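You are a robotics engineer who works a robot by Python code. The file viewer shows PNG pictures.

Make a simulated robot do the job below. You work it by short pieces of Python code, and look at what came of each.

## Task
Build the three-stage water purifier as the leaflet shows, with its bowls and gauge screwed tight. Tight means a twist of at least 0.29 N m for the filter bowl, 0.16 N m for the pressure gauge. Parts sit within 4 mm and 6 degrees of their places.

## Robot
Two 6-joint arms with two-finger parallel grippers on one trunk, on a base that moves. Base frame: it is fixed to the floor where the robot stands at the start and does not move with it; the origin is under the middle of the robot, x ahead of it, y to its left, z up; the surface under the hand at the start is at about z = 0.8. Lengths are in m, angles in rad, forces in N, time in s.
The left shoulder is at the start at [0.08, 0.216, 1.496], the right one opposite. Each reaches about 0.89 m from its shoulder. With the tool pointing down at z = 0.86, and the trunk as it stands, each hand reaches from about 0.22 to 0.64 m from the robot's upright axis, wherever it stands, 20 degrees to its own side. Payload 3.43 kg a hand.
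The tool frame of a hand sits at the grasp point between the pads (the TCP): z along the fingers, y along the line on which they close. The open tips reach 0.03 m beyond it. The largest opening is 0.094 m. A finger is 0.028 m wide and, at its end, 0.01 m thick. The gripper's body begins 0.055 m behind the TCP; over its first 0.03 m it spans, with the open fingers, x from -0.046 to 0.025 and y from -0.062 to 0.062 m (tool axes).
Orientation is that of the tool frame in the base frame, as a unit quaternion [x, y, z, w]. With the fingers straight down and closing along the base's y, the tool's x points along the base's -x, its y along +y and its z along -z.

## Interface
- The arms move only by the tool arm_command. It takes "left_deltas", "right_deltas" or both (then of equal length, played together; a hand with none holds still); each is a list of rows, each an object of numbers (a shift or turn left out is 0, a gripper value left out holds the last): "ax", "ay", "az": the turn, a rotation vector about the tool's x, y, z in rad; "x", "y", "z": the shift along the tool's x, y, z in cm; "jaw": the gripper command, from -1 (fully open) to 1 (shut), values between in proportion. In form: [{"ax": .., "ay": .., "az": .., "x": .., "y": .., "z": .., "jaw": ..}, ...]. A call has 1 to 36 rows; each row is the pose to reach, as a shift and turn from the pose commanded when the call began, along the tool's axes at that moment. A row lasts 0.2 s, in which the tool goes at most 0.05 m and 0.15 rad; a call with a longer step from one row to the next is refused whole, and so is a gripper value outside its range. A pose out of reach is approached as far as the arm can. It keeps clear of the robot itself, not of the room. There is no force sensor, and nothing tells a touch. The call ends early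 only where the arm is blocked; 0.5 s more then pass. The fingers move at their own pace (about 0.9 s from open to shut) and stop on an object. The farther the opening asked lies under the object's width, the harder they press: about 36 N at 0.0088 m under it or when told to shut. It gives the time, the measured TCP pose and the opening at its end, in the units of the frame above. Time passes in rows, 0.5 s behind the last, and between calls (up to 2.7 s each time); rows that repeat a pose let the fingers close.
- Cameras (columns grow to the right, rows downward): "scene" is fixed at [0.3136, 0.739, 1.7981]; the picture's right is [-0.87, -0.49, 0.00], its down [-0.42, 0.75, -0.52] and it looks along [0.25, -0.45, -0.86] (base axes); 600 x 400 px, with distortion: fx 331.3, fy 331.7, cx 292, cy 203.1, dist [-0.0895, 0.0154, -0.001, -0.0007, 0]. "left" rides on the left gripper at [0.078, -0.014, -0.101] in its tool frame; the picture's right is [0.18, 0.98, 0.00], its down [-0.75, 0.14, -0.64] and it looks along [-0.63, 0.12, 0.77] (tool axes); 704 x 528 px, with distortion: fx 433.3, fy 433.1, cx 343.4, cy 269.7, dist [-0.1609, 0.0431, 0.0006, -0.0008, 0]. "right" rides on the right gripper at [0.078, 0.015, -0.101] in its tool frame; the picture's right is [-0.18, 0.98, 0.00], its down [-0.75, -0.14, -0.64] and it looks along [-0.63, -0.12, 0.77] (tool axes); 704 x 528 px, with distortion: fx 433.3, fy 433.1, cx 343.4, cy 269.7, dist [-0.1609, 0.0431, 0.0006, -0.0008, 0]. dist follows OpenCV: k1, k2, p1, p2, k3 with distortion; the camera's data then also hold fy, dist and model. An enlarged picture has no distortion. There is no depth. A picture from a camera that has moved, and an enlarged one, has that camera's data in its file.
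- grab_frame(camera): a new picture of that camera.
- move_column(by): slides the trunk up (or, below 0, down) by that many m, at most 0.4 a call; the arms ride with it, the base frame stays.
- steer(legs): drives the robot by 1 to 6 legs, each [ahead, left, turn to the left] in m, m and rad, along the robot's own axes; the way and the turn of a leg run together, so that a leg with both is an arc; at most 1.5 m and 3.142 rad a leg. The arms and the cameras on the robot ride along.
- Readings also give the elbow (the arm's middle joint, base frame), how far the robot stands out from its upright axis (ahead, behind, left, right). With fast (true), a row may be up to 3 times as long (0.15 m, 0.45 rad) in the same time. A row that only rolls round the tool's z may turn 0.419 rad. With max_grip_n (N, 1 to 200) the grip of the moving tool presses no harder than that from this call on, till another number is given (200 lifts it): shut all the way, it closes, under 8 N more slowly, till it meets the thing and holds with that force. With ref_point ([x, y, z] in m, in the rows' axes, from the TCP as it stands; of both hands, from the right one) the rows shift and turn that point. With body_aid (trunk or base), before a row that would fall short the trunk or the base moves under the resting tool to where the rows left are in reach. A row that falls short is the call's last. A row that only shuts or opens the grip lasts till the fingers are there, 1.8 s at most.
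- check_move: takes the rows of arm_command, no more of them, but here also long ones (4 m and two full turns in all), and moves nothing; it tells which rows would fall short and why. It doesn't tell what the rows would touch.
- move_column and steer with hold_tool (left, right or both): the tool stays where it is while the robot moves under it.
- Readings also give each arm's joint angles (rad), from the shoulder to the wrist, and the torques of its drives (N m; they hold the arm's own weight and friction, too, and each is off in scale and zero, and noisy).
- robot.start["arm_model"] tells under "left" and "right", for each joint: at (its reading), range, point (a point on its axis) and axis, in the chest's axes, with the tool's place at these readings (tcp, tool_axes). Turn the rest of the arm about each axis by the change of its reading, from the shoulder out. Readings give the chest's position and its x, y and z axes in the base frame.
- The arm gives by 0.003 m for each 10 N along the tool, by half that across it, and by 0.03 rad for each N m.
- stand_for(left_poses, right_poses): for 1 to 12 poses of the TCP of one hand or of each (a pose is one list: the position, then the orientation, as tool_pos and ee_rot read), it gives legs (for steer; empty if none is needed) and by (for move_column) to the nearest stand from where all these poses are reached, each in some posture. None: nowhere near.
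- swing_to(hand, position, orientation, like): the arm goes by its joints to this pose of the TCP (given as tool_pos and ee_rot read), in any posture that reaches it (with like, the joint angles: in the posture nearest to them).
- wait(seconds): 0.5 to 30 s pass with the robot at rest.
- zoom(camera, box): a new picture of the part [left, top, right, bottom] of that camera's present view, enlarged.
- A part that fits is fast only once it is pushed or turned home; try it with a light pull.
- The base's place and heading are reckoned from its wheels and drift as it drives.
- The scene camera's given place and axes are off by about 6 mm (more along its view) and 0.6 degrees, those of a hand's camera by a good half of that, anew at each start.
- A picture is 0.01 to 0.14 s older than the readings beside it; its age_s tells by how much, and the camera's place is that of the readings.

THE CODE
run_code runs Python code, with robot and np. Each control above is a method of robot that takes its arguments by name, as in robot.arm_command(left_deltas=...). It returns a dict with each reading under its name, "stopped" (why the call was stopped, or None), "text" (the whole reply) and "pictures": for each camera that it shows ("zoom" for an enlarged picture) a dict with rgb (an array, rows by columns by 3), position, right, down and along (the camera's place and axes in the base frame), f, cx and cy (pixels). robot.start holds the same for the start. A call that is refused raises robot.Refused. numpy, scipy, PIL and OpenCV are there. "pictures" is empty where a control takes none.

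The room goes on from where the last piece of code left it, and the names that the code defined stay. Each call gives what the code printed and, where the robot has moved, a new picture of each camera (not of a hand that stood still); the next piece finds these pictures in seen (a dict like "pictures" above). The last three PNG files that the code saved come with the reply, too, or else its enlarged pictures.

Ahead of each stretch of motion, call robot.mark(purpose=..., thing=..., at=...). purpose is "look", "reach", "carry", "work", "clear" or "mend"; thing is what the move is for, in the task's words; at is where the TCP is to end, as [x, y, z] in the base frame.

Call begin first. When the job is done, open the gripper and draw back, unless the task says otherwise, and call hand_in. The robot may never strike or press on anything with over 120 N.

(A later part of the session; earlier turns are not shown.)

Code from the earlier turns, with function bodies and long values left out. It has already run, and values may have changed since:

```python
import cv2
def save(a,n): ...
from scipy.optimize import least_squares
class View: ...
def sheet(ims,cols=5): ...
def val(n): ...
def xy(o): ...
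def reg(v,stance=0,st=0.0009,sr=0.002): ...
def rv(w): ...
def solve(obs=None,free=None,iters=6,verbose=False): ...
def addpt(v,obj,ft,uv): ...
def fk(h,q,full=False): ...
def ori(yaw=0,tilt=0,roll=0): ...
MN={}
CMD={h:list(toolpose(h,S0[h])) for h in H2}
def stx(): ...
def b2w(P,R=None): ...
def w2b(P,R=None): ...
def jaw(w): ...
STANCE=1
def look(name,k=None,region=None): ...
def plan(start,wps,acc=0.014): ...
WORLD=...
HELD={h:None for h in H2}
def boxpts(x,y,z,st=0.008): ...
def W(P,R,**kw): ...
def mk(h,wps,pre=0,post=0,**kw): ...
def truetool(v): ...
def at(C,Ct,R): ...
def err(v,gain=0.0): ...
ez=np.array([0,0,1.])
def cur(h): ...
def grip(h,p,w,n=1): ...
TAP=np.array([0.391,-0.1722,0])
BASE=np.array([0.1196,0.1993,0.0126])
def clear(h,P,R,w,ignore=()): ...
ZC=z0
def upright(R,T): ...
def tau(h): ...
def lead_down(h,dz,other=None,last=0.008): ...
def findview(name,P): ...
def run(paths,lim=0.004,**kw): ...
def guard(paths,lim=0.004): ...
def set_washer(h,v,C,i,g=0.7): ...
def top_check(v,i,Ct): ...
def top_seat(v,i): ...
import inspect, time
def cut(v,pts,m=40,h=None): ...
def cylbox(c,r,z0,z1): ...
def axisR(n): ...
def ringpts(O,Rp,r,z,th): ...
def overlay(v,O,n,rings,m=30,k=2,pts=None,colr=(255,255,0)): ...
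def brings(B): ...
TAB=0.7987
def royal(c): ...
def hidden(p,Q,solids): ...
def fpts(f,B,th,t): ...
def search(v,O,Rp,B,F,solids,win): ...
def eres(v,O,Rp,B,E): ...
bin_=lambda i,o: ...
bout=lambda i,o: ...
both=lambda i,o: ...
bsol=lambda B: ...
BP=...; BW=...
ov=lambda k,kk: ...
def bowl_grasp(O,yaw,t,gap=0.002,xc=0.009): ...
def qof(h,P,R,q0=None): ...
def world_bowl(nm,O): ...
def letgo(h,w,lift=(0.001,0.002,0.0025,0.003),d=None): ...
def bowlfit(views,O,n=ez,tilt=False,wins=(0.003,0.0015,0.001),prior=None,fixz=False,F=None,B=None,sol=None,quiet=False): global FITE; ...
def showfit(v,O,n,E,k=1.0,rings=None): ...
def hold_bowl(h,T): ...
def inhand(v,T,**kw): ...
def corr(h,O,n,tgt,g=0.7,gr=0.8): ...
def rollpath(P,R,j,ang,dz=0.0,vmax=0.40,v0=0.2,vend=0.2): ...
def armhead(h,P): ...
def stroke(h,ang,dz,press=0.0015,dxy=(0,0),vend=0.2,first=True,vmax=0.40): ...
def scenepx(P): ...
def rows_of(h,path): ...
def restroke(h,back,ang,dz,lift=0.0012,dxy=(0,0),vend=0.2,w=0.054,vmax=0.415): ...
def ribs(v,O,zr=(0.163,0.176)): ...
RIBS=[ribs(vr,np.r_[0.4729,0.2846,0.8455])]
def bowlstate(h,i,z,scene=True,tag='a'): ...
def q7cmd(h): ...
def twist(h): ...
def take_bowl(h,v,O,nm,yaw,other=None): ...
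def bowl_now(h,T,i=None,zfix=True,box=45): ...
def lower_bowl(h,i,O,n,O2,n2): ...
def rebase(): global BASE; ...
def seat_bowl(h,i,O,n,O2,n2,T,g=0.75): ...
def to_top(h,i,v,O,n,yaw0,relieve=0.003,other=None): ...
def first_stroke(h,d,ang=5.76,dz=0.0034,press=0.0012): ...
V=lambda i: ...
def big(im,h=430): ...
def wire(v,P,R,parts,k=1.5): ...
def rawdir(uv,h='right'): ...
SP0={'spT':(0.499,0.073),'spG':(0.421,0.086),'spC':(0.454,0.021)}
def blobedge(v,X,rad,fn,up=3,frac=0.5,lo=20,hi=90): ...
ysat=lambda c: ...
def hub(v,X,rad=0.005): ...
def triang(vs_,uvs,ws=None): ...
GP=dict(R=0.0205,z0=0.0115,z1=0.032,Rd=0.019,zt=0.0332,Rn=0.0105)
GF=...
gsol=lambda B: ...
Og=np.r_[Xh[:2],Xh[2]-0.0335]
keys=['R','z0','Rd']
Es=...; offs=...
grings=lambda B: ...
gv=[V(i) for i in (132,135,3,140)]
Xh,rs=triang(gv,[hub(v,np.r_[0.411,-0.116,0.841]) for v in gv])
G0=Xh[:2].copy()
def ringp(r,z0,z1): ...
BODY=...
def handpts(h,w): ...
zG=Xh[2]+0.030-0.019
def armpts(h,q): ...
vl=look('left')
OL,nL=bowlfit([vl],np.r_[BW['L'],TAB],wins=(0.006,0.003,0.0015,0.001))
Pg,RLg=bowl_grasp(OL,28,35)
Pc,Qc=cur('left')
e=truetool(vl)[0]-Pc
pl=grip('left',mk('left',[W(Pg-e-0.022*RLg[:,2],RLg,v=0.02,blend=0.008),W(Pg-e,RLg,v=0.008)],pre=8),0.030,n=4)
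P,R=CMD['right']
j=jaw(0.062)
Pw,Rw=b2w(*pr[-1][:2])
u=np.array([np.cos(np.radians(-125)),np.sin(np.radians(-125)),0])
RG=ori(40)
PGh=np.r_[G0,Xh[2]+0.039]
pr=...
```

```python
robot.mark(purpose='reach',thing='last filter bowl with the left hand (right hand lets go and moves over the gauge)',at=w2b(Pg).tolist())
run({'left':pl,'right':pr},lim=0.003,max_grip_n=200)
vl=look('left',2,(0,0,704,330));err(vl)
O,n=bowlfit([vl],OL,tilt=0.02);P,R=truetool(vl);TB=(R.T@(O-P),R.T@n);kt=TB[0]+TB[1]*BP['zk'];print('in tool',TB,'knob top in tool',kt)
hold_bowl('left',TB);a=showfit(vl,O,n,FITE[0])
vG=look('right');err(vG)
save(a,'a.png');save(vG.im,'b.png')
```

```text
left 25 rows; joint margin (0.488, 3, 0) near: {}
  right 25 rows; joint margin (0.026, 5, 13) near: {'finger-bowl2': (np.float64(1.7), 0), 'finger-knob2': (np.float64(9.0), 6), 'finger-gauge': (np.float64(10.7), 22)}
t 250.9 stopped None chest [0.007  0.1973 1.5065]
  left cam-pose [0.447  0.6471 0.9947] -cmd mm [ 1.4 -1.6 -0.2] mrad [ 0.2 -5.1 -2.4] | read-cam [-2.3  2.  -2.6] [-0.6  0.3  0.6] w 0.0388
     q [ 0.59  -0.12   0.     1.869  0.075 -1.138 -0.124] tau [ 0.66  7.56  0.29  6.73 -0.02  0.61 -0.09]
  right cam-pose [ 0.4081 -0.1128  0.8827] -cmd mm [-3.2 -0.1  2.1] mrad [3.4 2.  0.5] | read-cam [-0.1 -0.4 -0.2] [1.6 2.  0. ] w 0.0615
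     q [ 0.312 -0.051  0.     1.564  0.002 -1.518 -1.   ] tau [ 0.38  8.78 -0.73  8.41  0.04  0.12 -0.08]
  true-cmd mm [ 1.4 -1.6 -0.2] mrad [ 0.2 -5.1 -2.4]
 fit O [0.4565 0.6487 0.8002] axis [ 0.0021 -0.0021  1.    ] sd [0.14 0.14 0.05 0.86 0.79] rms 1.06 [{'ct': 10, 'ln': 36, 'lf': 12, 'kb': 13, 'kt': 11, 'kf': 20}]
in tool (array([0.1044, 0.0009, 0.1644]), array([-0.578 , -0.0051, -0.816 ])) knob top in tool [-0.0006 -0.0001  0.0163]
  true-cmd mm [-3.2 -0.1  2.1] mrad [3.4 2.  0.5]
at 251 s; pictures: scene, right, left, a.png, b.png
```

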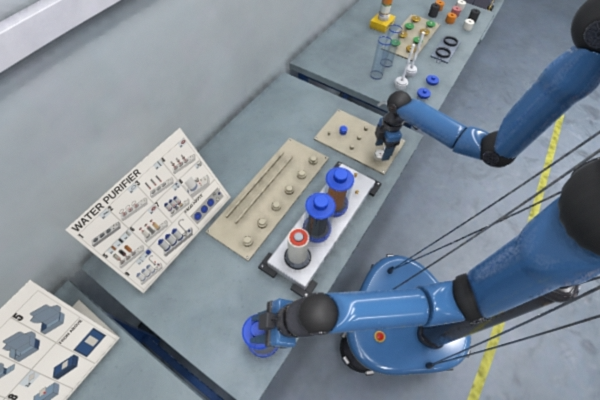

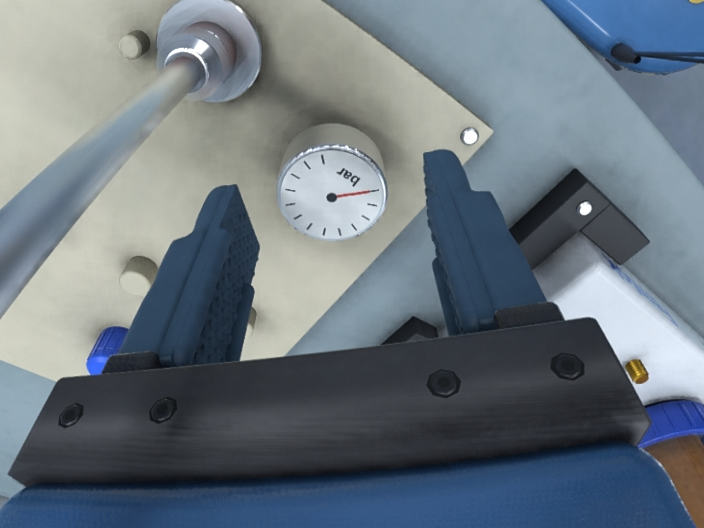

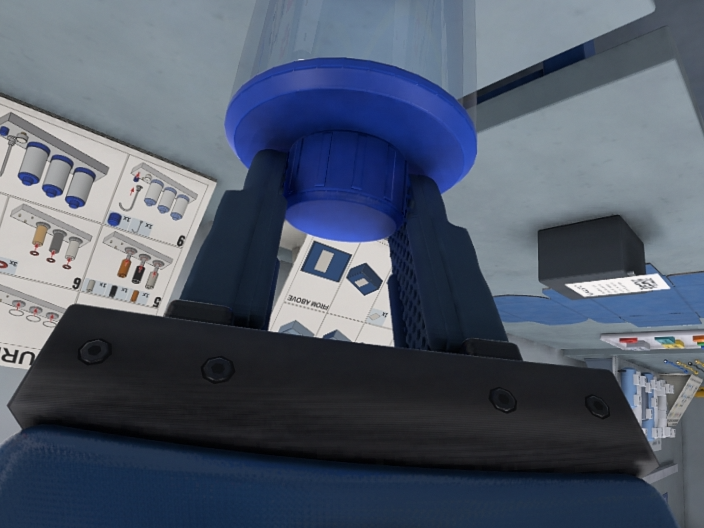

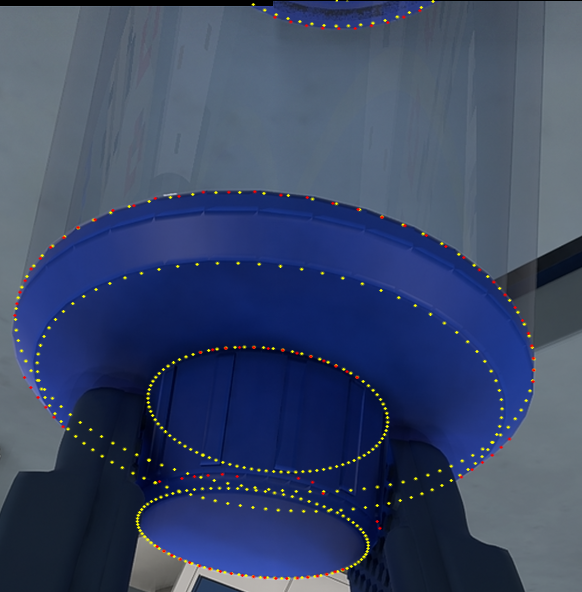

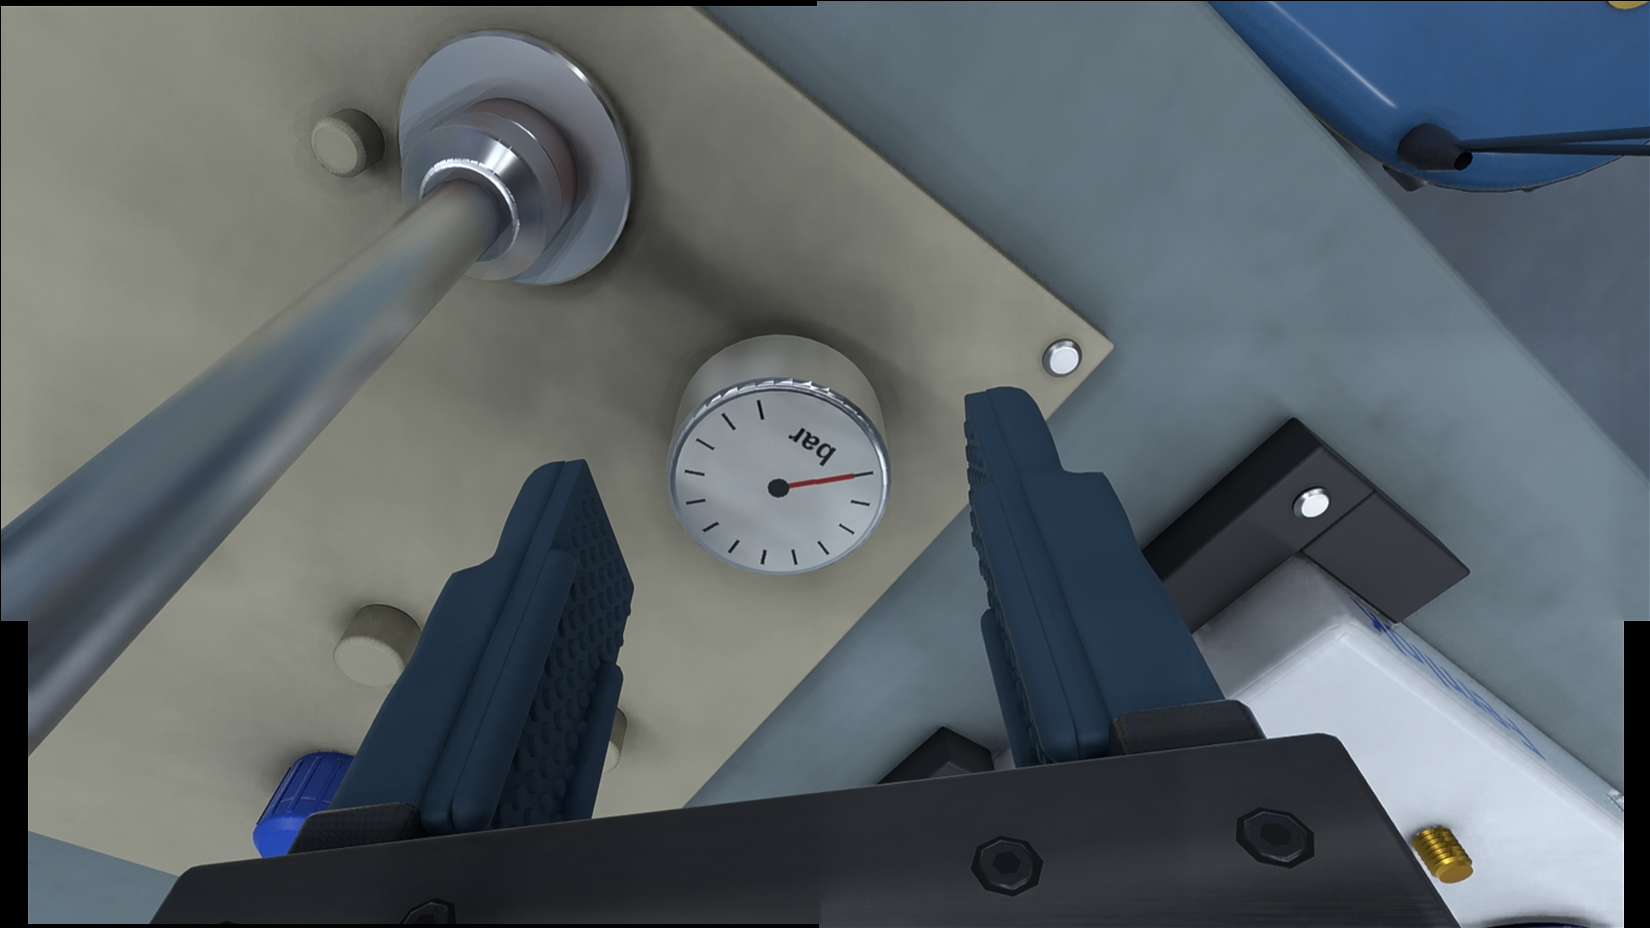

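```python
R1=upright(ori(-2,35),TB);Pt=at(np.r_[xy('b0'),0.999],TB[0],R1)-[0.0005,-0.001,0];P0,Q0=cur('left');u=(P0-Pt)*[1,1,0];u/=np.linalg.norm(u)
pl=mk('left',[W(P0+0.012*ez,Q0,v=0.008,blend=0.004),W(P0+0.09*ez,Q0,blend=0.05),W(Pt+0.105*u+0.012*ez,upright(ori(8,35),TB),blend=0.035),W(Pt+0.008*ez,R1,v=0.025,blend=0.008),W(Pt,R1,v=0.005)])
robot.mark(purpose='carry',thing='last filter bowl over the white cartridge',at=w2b(Pt).tolist())
run({'left':pl})
O,n,O2,n2,T2,vl,vs=bowl_now('left',TB,0)
```

```text
left 16 rows; joint margin (0.108, 3, 10) near: {'held-table': (np.float64(0.9), 0)}
t 254.5 stopped None chest [0.0073 0.1974 1.5065]
  left cam-pose [0.4749 0.3984 1.1916] -cmd mm [ 0.3 -0.1 -1.9] mrad [-5.3  0.4 -0.5] | read-cam [-0.9 -0.4 -0.4] [ 0.5  2.  -1. ] w 0.0388
     q [-0.056 -0.003  0.     2.429  0.003 -1.81   0.012] tau [ 0.13  8.84  0.26  6.6  -0.13  1.08  0.01]
  true-cmd mm [ 0.3 -0.1 -1.9] mrad [-5.3  0.4 -0.5]
  in-hand change mm [ 0.0265  0.0689 -0.0865] knob top in tool [-0.0006 -0.0001  0.0162]
  hand O [0.4853 0.3935 0.9971] axis [0.0005 0.0046 1.    ]
 fit O [0.4846 0.3928 0.9966] axis [-0.0007  0.006   1.    ] sd [0.11 0.19 0.47 0.62 0.71] rms 0.49 [{'cb': 36, 'ct': 14, 'ib': 4, 'it': 20, 'ln': 21, 'lf': 18, 'kf': 6}]
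  off hand [-0.3134 -0.0552] scene [-0.9841 -0.7591]
at 254 s; pictures: scene, left, a.png
```

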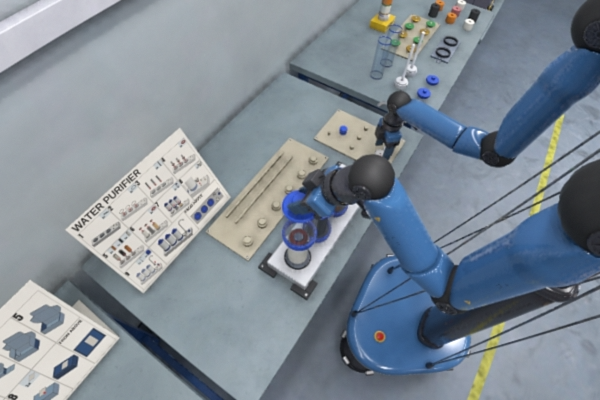

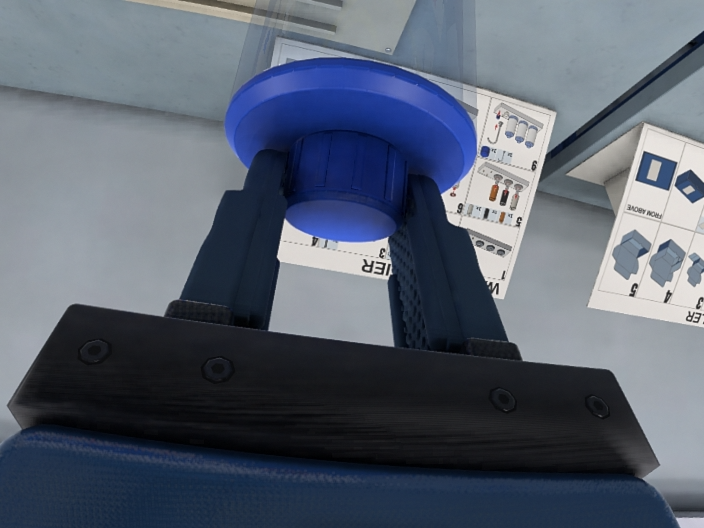

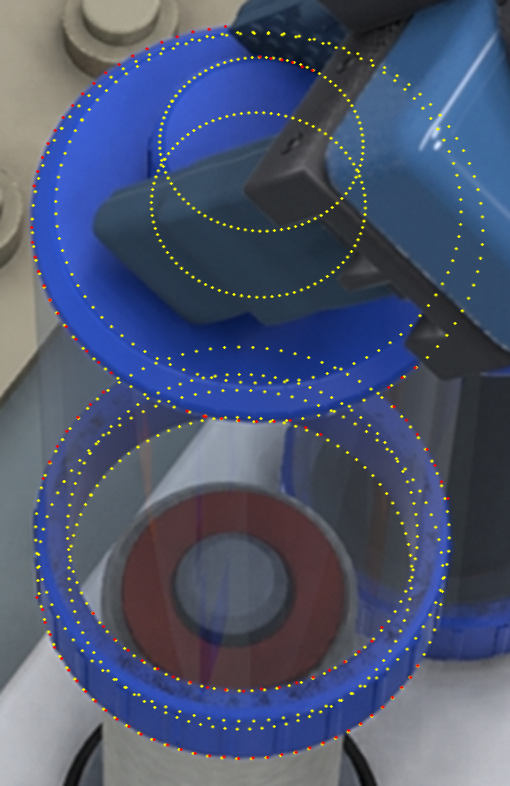

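```python
lower_bowl('left',0,O,n,O2,n2)
O,n,O2,n2,T2,vl,vs=bowl_now('left',TB,0)
```

```text
left 10 rows; joint margin (0.151, 3, 0) near: {}
t 256.9 stopped None chest [0.0073 0.1974 1.5065]
  left cam-pose [0.4749 0.3971 1.0546] -cmd mm [-0.6 -1.2 -0.6] mrad [-8.8  0.5 -0.3] | read-cam [ 0.2  0.4 -0.7] [-0.3  0.  -1.1] w 0.0388
     q [-0.059 -0.206  0.     2.138  0.002 -1.316  0.014] tau [ 0.97  7.77 -0.11  7.96 -0.05  0.85 -0.1 ]
  true-cmd mm [-0.6 -1.2 -0.6] mrad [-8.8  0.5 -0.3]
  in-hand change mm [-0.0863  0.2366  0.0324] knob top in tool [-0.0005 -0.0001  0.0162]
  hand O [0.4854 0.3926 0.8601] axis [-0.0002  0.0028  1.    ]
 fit O [0.4843 0.3924 0.8597] axis [0.0003 0.0032 1.    ] sd [0.11 0.18 0.55 0.63 0.74] rms 0.57 [{'cb': 38, 'ct': 8, 'it': 16, 'ln': 30, 'lf': 18, 'kf': 9}]
  off hand [-0.1733 -0.9975] scene [-1.3478 -1.1826]
at 257 s; pictures: scene, left, a.png
```

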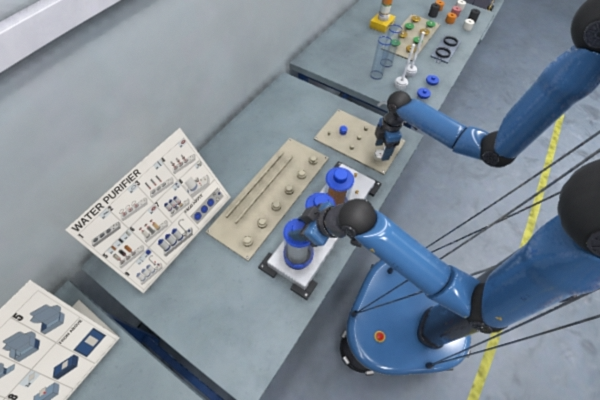

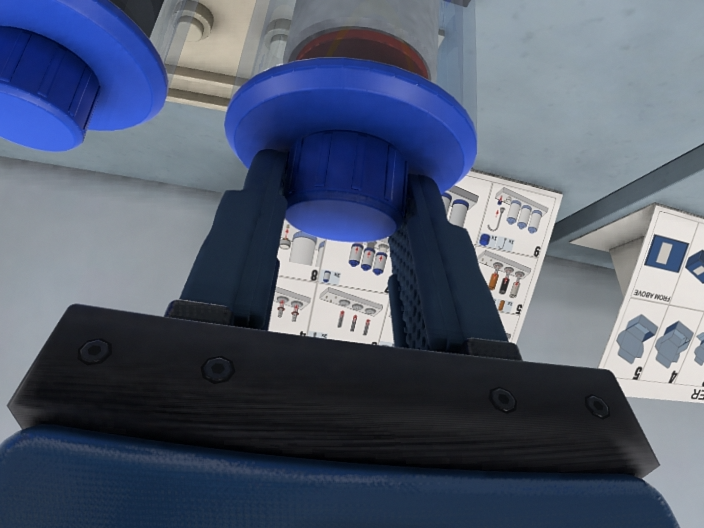

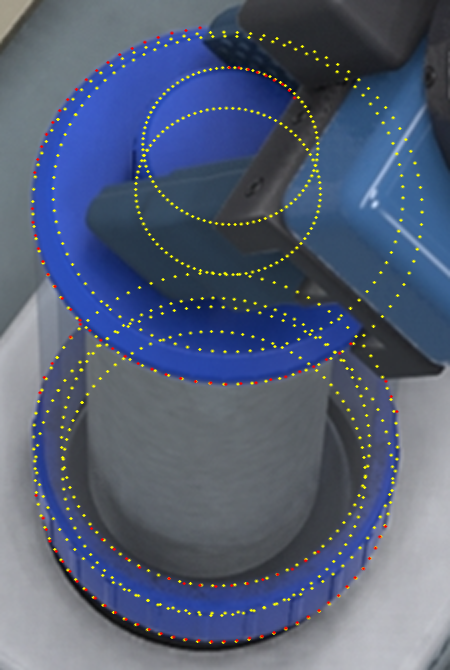

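```python
O,n,O2,n2,T2,vl,vs=seat_bowl('left',0,O,n,O2,n2,TB,g=0.7)
```

```text
left 5 rows; joint margin (0.435, 3, 0) near: {}
t 258.1 stopped None chest [0.0066 0.1968 1.5066]
  left cam-pose [0.4754 0.398  1.0446] -cmd mm [-1.  -0.8  0.8] mrad [-2.3  1.5 -1.2] | read-cam [-1.1  0.4  1. ] [-0.4 -1.1  0.2] w 0.0388
     q [-0.061 -0.208  0.     2.114 -0.005 -1.292  0.012] tau [ 0.22  5.44  0.2   5.98  0.17  0.52 -0.11]
  dtau [-0.75 -2.33  0.31 -1.98  0.22 -0.33 -0.01]
  true-cmd mm [-1.  -0.8  0.8] mrad [-2.3  1.5 -1.2]
  in-hand change mm [-0.4548 -0.2244  0.3502] knob top in tool [-0.0005 -0.0001  0.0163]
  hand O [0.4862 0.3945 0.8501] axis [-0.0018 -0.0027  1.    ]
 fit O [0.4852 0.3933 0.8502] axis [ 0.0005 -0.0017  1.    ] sd [0.1  0.16 0.45 0.63 0.73] rms 0.56 [{'cb': 36, 'ct': 8, 'it': 12, 'ln': 30, 'lf': 18, 'kf': 7}]
  off hand [0.5766 0.9475] scene [-0.4352 -0.2501]
at 258 s; pictures: scene, left, a.png
```

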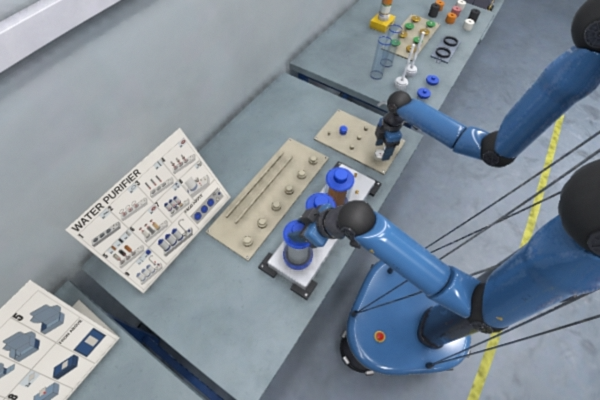

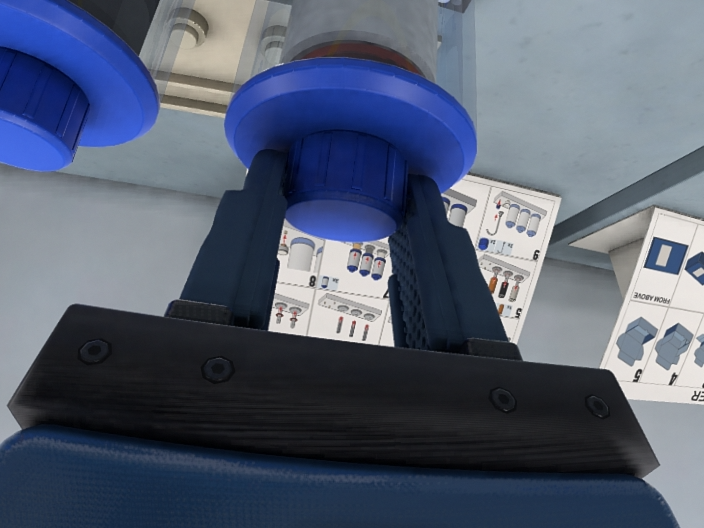

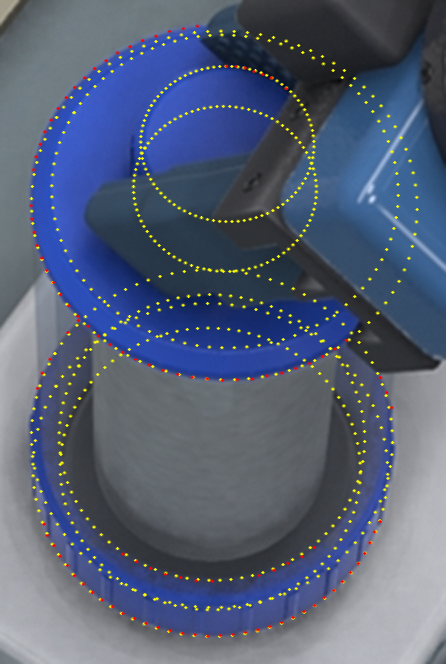

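```python
exec(inspect.getsource(to_top).replace('0.8515-0.0018','0.8515-(0.0018 if h=="right" else 0.0002)'))
RIBS.clear()
vl,d,kt=to_top('left',0,vl,O,n,-2,relieve=0.002)
```

```text
left 21 rows; joint margin (0.021, 5, 20) near: {'finger-bowl0': (np.float64(2.1), 0), 'finger-knob0': (np.float64(-5.9), 0)}
t 263.1 stopped None chest [0.0071 0.1972 1.5065]
  left cam-pose [0.4851 0.3983 1.0437] -cmd mm [-1.1 -0.1 -0.4] mrad [-3.1  2.2 -4.5] | read-cam [-1.  -1.5 -1.2] [-0.6  0.4  0.7] w 0.0579
     q [-0.056  0.164  0.     1.822  0.003 -1.988  2.878] tau [ 0.18 12.79  0.45  6.34 -0.19 -0.02  0.  ]
  true-cmd mm [-1.1 -0.1 -0.4] mrad [-3.1  2.2 -4.5]
  hand: knob top in tool [0.0002 0.0005 0.0111] O [0.4858 0.3943 0.8511]
  scene z 0.8507 [ 0.0003 -0.0021  1.    ]
  knob from TCP (world) mm [  0.0353  -0.5419 -11.1257]
at 263 s; pictures: scene, left, a.png
```

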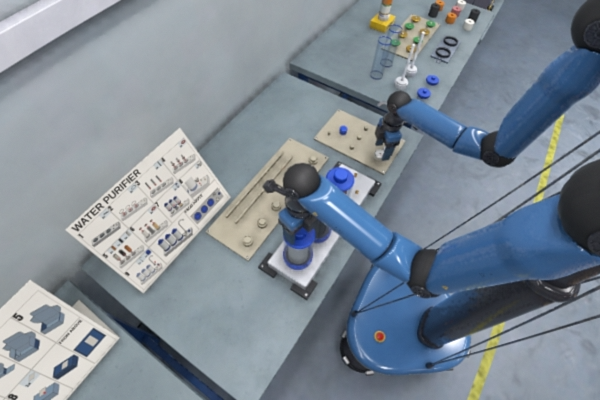

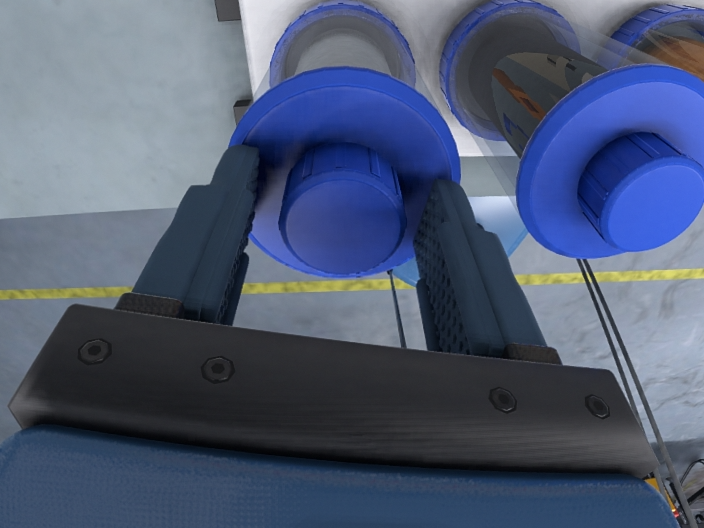

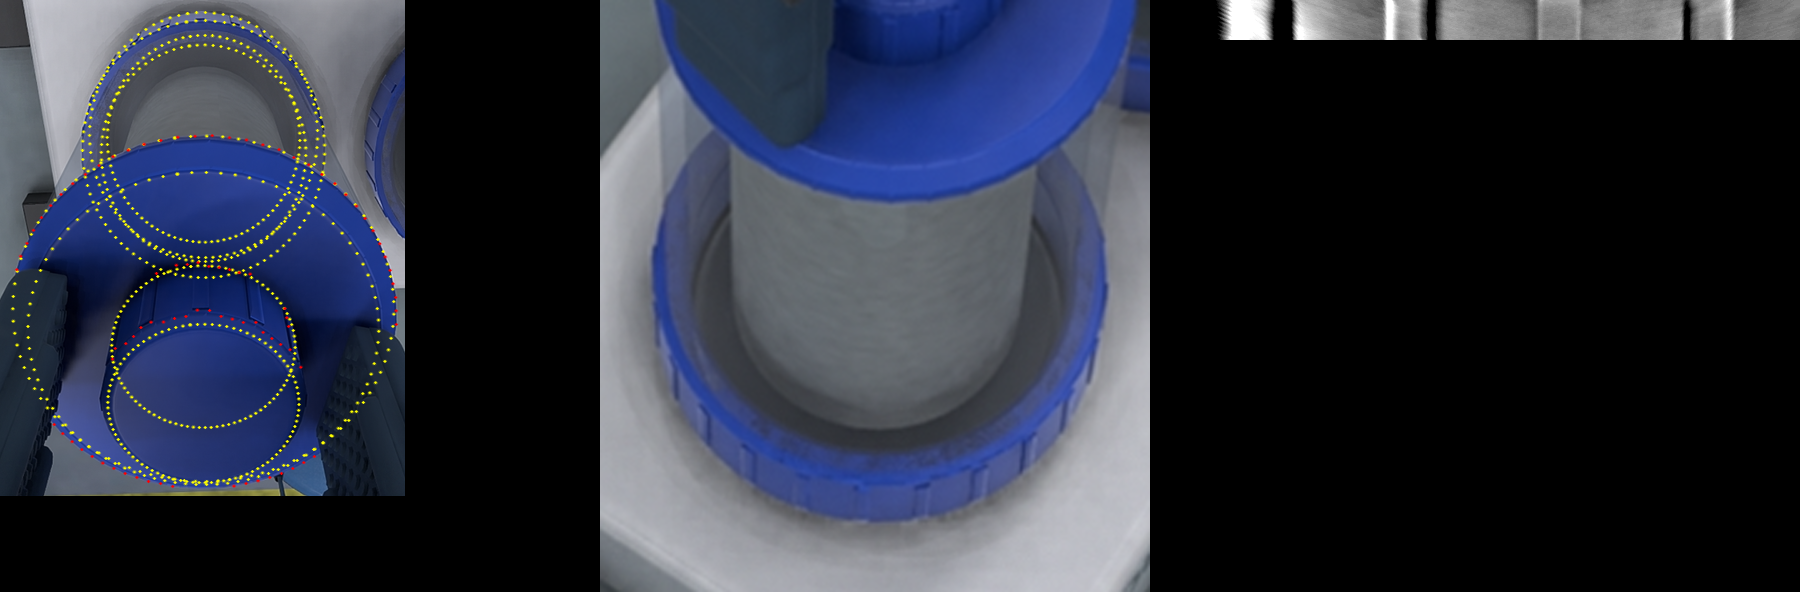

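```python
robot.mark(purpose='work',thing='screw the filter bowl over the white cartridge on',at=w2b(cur('left')[0]-0.004*ez).tolist())
run({'left':first_stroke('left',d*0.85)},max_grip_n=22)
twist('left')
vl,zh,zs,kt=bowlstate('left',0,0.8473)
if zs<0.8485 and abs(tau('left')[6])<0.3:
    robot.mark(purpose='work',thing='screw the filter bowl over the white cartridge on',at=w2b(cur('left')[0]-0.003*ez).tolist())
    run({'left':restroke('left',5.76,5.76,0.0034,lift=0.0005)})
    twist('left')
    vl,zh,zs,kt=bowlstate('left',0,0.8438,tag='b')
```

```text
left 17 rows; joint margin (0.021, 5, 0) near: {}
t 267.7 stopped None chest [0.0061 0.1985 1.5068]
  left cam-pose [0.484  0.3962 1.0394] -cmd mm [-2.2 -1.7 -0.1] mrad [-2.  -1.2 -0.2] | read-cam [0.8 1.8 0.4] [ 2.2 -0.8  0.9] w 0.0392
     q [-0.058  0.161  0.     1.813  0.002 -1.974 -2.876] tau [-0.3  12.27  0.05  4.83  0.    0.25 -0.1 ]
  lag read 0.7 mrad, q7 -2.8760 cmd -2.8789, tau7 -0.10
  true-cmd mm [-2.2 -1.7 -0.1] mrad [-2.  -1.2 -0.2]
  hand: knob top in tool [-0.0002 -0.      0.0113] O [0.4845 0.3927 0.8465]
  scene z 0.8472 [ 0.0002 -0.0017  1.    ]
  left 32 rows; joint margin (0.033, 5, 13) near: {}
t 276.4 stopped None chest [0.0076 0.1969 1.5068]
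  left cam-pose [0.4833 0.3971 1.0355] -cmd mm [-2.9 -0.8 -1.1] mrad [-1.1 -1.  -5.8] | read-cam [ 1.   1.  -0.7] [-0.9  0.8  0.6] w 0.0392
     q [-0.058  0.155  0.     1.806  0.002 -1.96  -2.882] tau [ 0.36 15.27 -0.49  8.15 -0.27 -0.02  0.02]
  lag read -5.3 mrad, q7 -2.8820 cmd -2.8789, tau7 0.02
  true-cmd mm [-2.9 -0.8 -1.1] mrad [-1.1 -1.  -5.8]
  hand: knob top in tool [-0.     -0.      0.0103] O [0.484  0.3937 0.8436]
  scene z 0.8437 [-0.0003 -0.0013  1.    ]
at 276 s; pictures: scene, left, a.png, b.png
```

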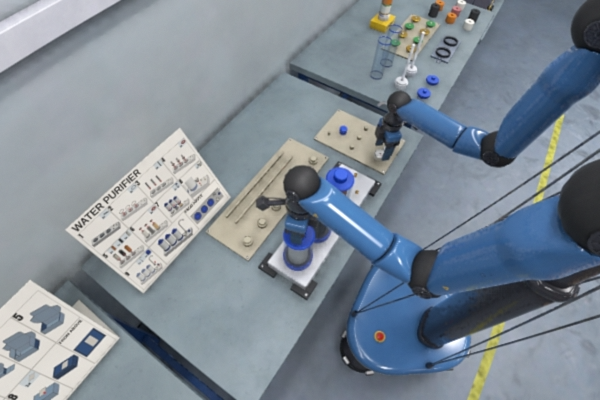

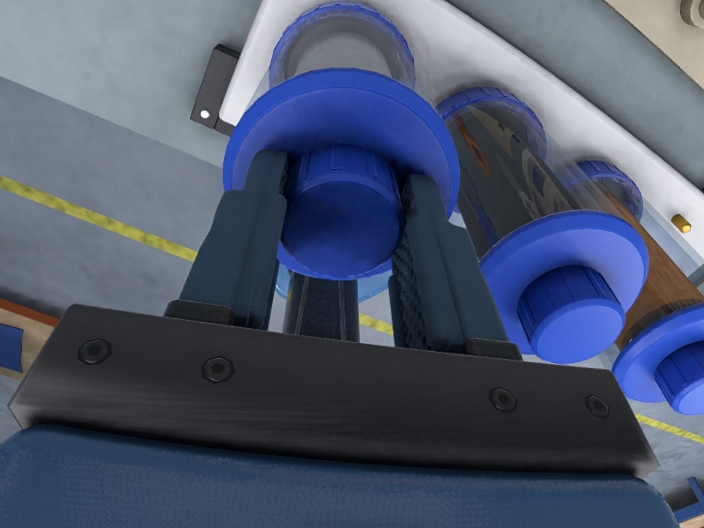

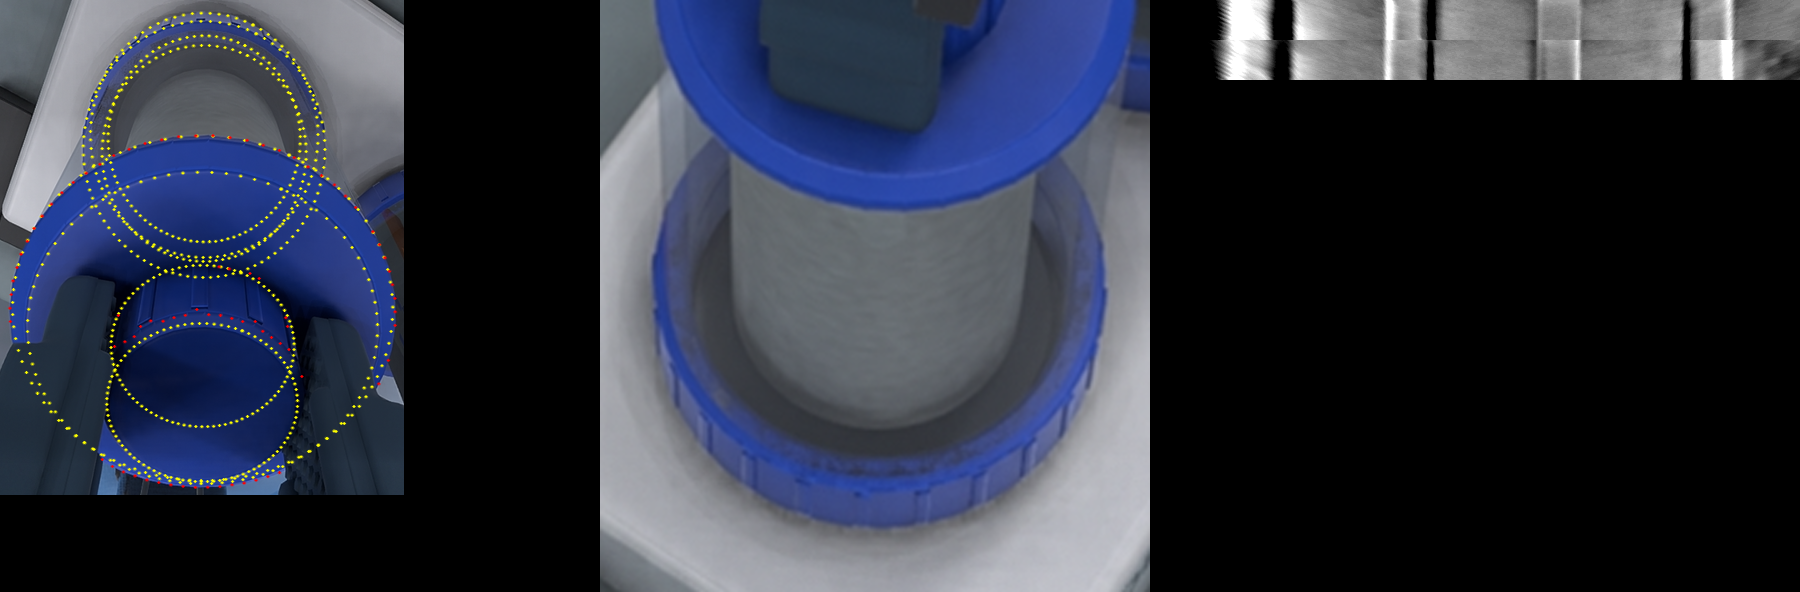

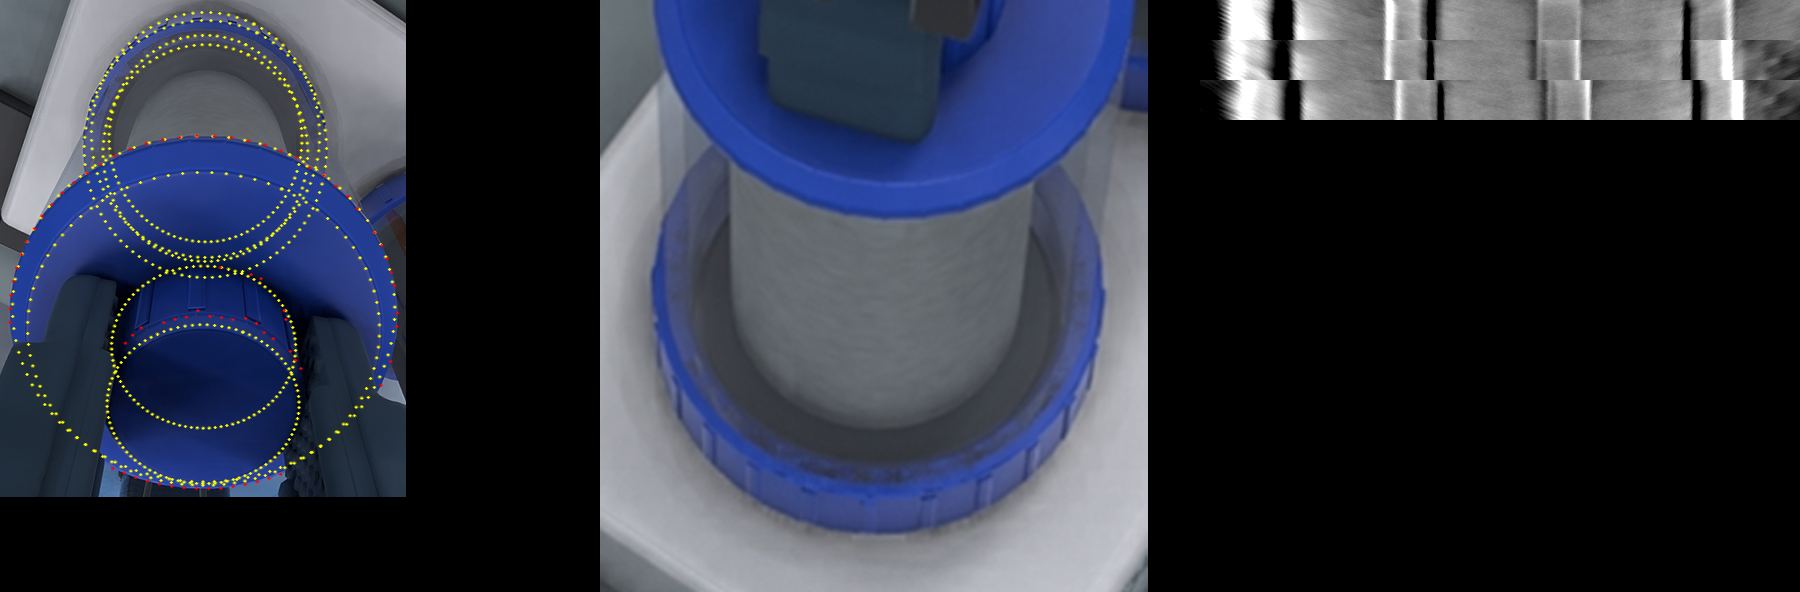

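```python
robot.mark(purpose='work',thing='screw the filter bowl over the white cartridge tight',at=w2b(cur('left')[0]-0.001*ez).tolist())
run({'left':restroke('left',2.8,1.95,0.0008,lift=0.001,vend=0.07,vmax=0.3)})
twist('left')
vl,zh,zs,kt=bowlstate('left',0,0.8432,tag='b')
```

```text
left 19 rows; joint margin (0.041, 5, 10) near: {}
t 282.7 stopped None chest [0.0074 0.1969 1.5068]
  left cam-pose [0.4861 0.3968 1.0379] -cmd mm [-0.1 -1.   1.1] mrad [-0.3  2.3 12.9] | read-cam [-1.9  0.4 -0.6] [ 0.3 -2.3  2.1] w 0.0396
     q [-0.056  0.161  0.     1.808  0.002 -1.969 -2.014] tau [-0.45 13.61  0.43  6.59 -0.08  0.03 -0.73]
  lag read 15.0 mrad, q7 -2.0140 cmd -2.0289, tau7 -0.73
  true-cmd mm [-0.1 -1.   1.1] mrad [-0.3  2.3 12.9]
  hand: knob top in tool [ 0.0003 -0.0001  0.0131] O [0.4868 0.3937 0.8432]
  scene z 0.8421 [ 0.0012 -0.0013  1.    ]
at 283 s; pictures: scene, left, b.png
```

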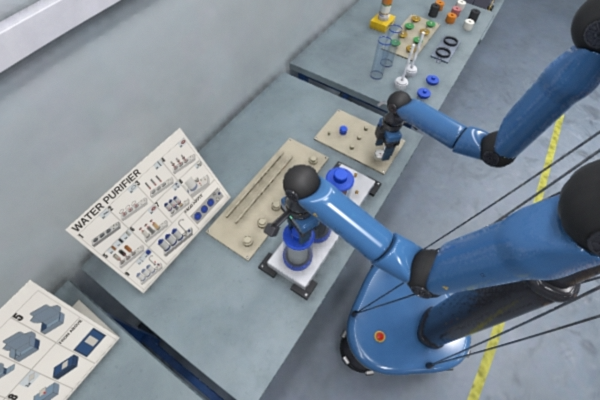

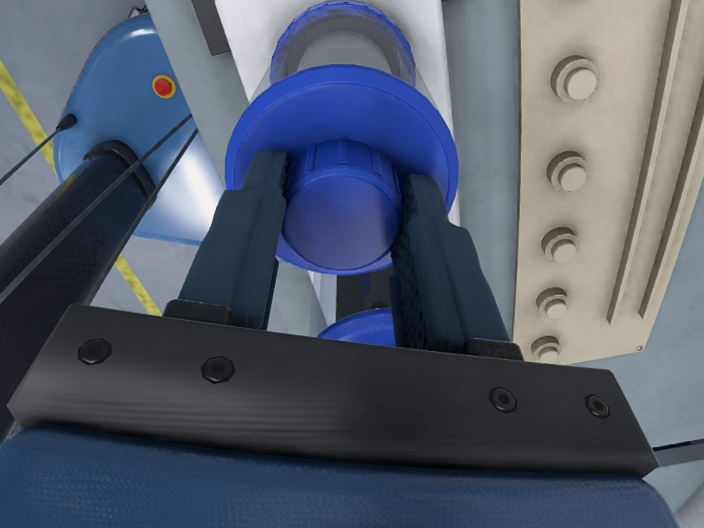

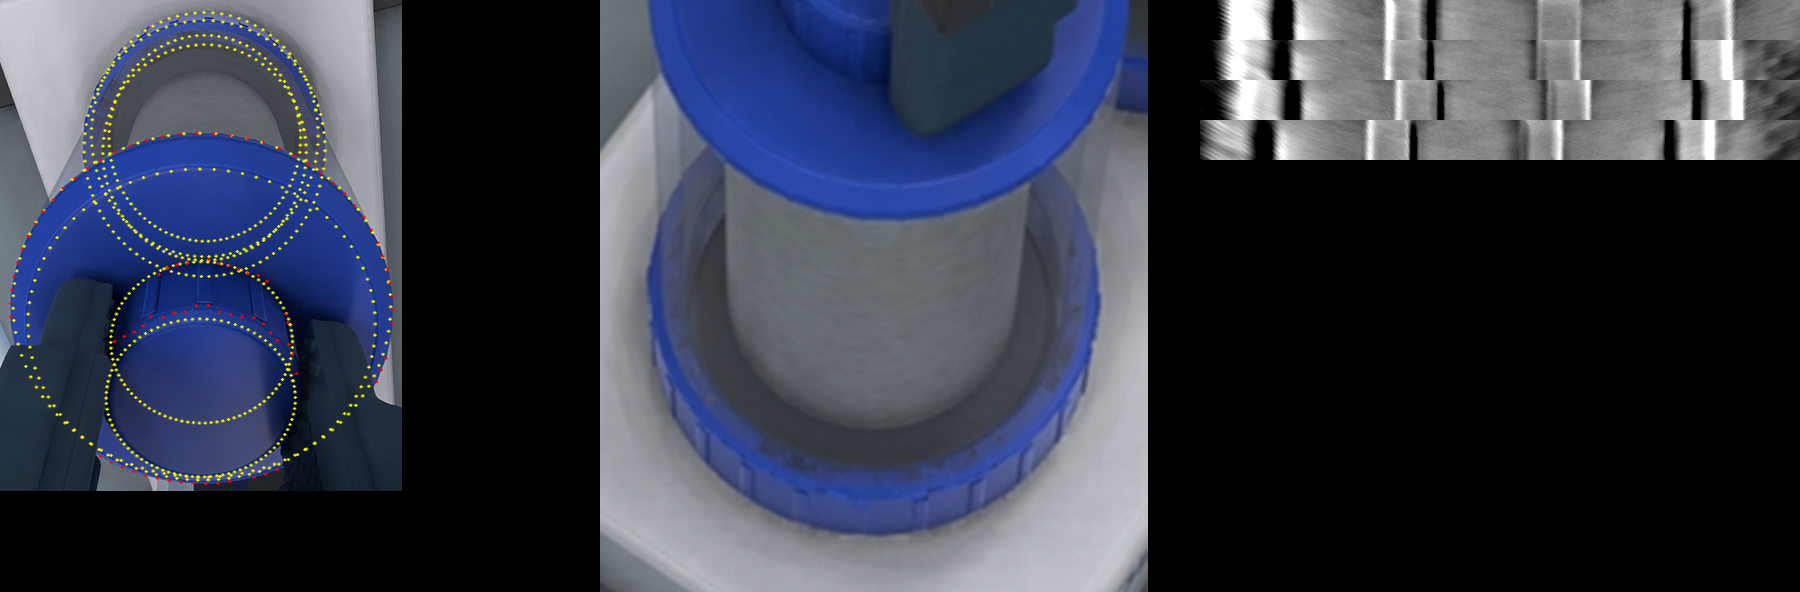

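```python
world_bowl('0',np.r_[xy('b0'),0.843])
vG=look('right');err(vG)
addpt(vG,'tFL','scr',(1063,358));addpt(vG,'fFR','fix',(1313,502.5))
r=blobedge(vG,np.r_[xy('spG'),0.845],0.014,ysat);print(None if r is None else r[1])
solve(iters=3);print(stx());err(vG)
gv=[V(i) for i in (132,135,3,140)]+[vG]
Xh,rs=triang(gv,[hub(v,np.r_[0.4111,-0.116,0.8416]) for v in gv]);print(Xh,rs)
GP=dict(R=0.0205,z0=0.0135,z1=0.0335,Rd=0.0195,zt=0.0345,Rn=0.0105)
GF=[dict(n_='far',k='ring',g=lambda B:(B['Rd'],B['zt']),arc=(180,75),fn='lum',s=1,n=40),
    dict(n_='bot',k='ring',g=lambda B:(B['R'],B['z0']),arc=(0,55),fn='lum',s=1,n=24,min=0.5)]
Og=Xh-[0,0,0.0350]
a=overlay(vG,Og,ez,grings(GP)+[(0.002,0.035)],k=3,m=15)
b=overlay(vG,np.r_[TAP[:2],0.8066],ez,[(0.021,0),(0.021,0.006),(0.0105,0.006),(0.0105,0.036),(0.005,0.042),(0.005,0.08)],k=2,m=15)
save(sheet([a,b],2),'a.png')
```

```text
true-cmd mm [-3.1  0.2  2.1] mrad [2.7 2.1 0.6]
0.9771995429521139
solved 621 rms mm 0.137 bad [('v2', 'sFL', 'tool', 0.48), ('v24', 'w4', 'wout', 0.41), ('v36', 't2', 'tflat', 0.35), ('v78', 'fBL', 'fix', 0.83), ('v140', 'spC', 'spCout', 0.78)]
[np.float64(-9.784389601272821e-05), np.float64(-0.0038889325194369833), np.float64(-0.0020169949140558855)]
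  true-cmd mm [-3.9 -0.5  1.7] mrad [2.1 2.8 0.8]
[ 0.411  -0.1163  0.8412] [0.26, 0.13, 0.06, 0.19, 0.1]
at 283 s; pictures: a.png
```

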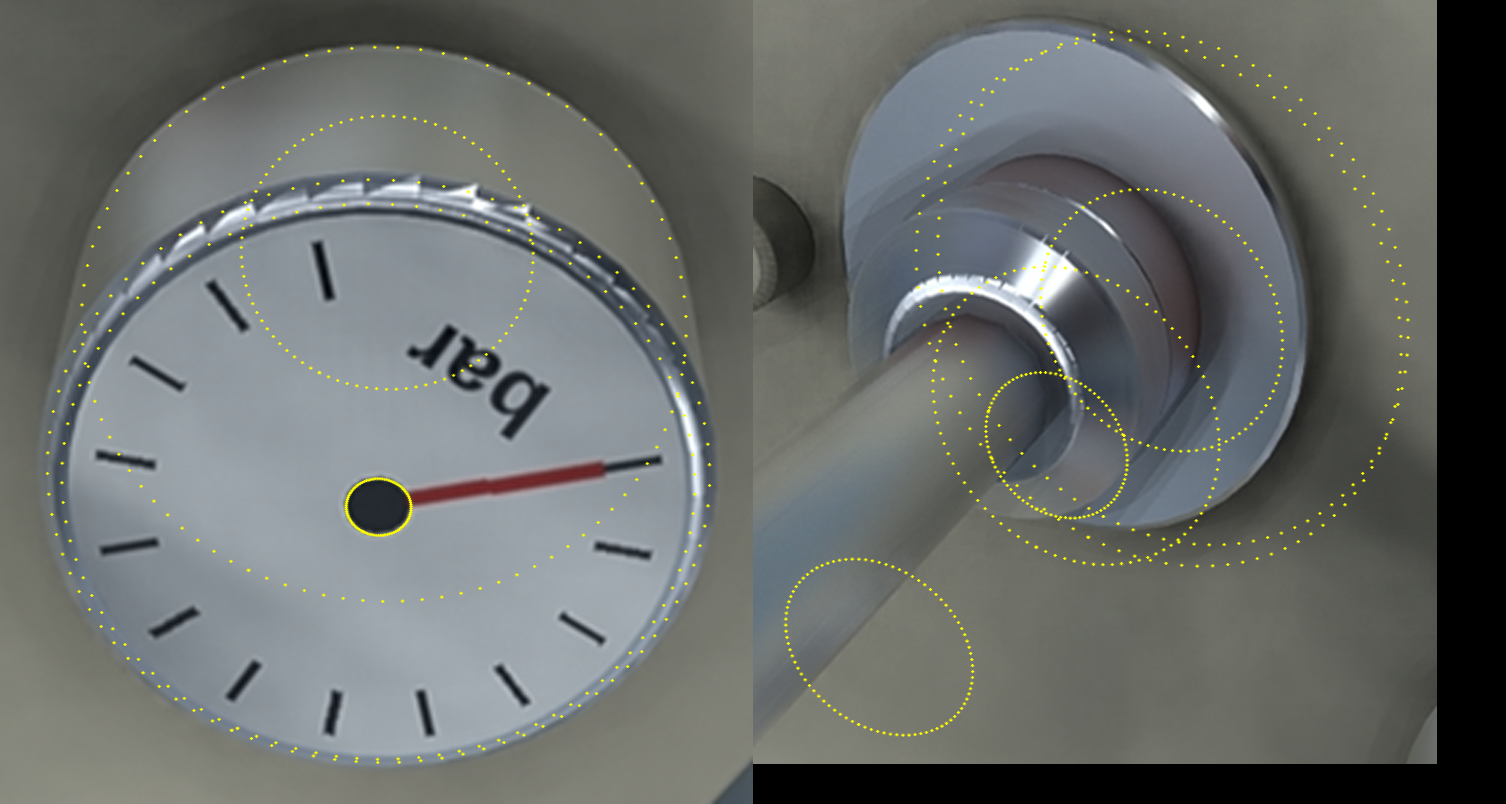

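```python
TP=np.array([0.3915,-0.180])
def tapr(z0=0.8066): return [(0.0205,0.001),(0.0205,0.005),(0.0105,0.005),(0.0105,0.036),(0.005,0.042),(0.005,0.08),(0.005,0.12),(0.005,0.16)]
X=vG.onz(np.array([515.,158.]),0.8115);print(X)
TP=X[:2]
u=scenepx(np.r_[TP,0.9]);vs=View('scene',6,(int(u[0]-45),int(u[1]-55),int(u[0]+45),int(u[1]+45)));reg(vs,STANCE)
O_=np.r_[TP,0.8066]
save(np.hstack([big(overlay(v,O_,ez,tapr(),k=3,m=25),700) for v in (V(0),V(140),vs)]),'a.png')
save(np.hstack([big(overlay(v,O_,ez,tapr()[:6],k=3,m=25),560) for v in (vG,V(135),V(104))]),'b.png')
for nm in ('vT','vT1','vT2'): print(nm,globals()[nm].id)
```

```text
[ 0.3913 -0.1801  0.8115]
vT v25
vT1 v31
vT2 v36
at 283 s; pictures: a.png, b.png
```

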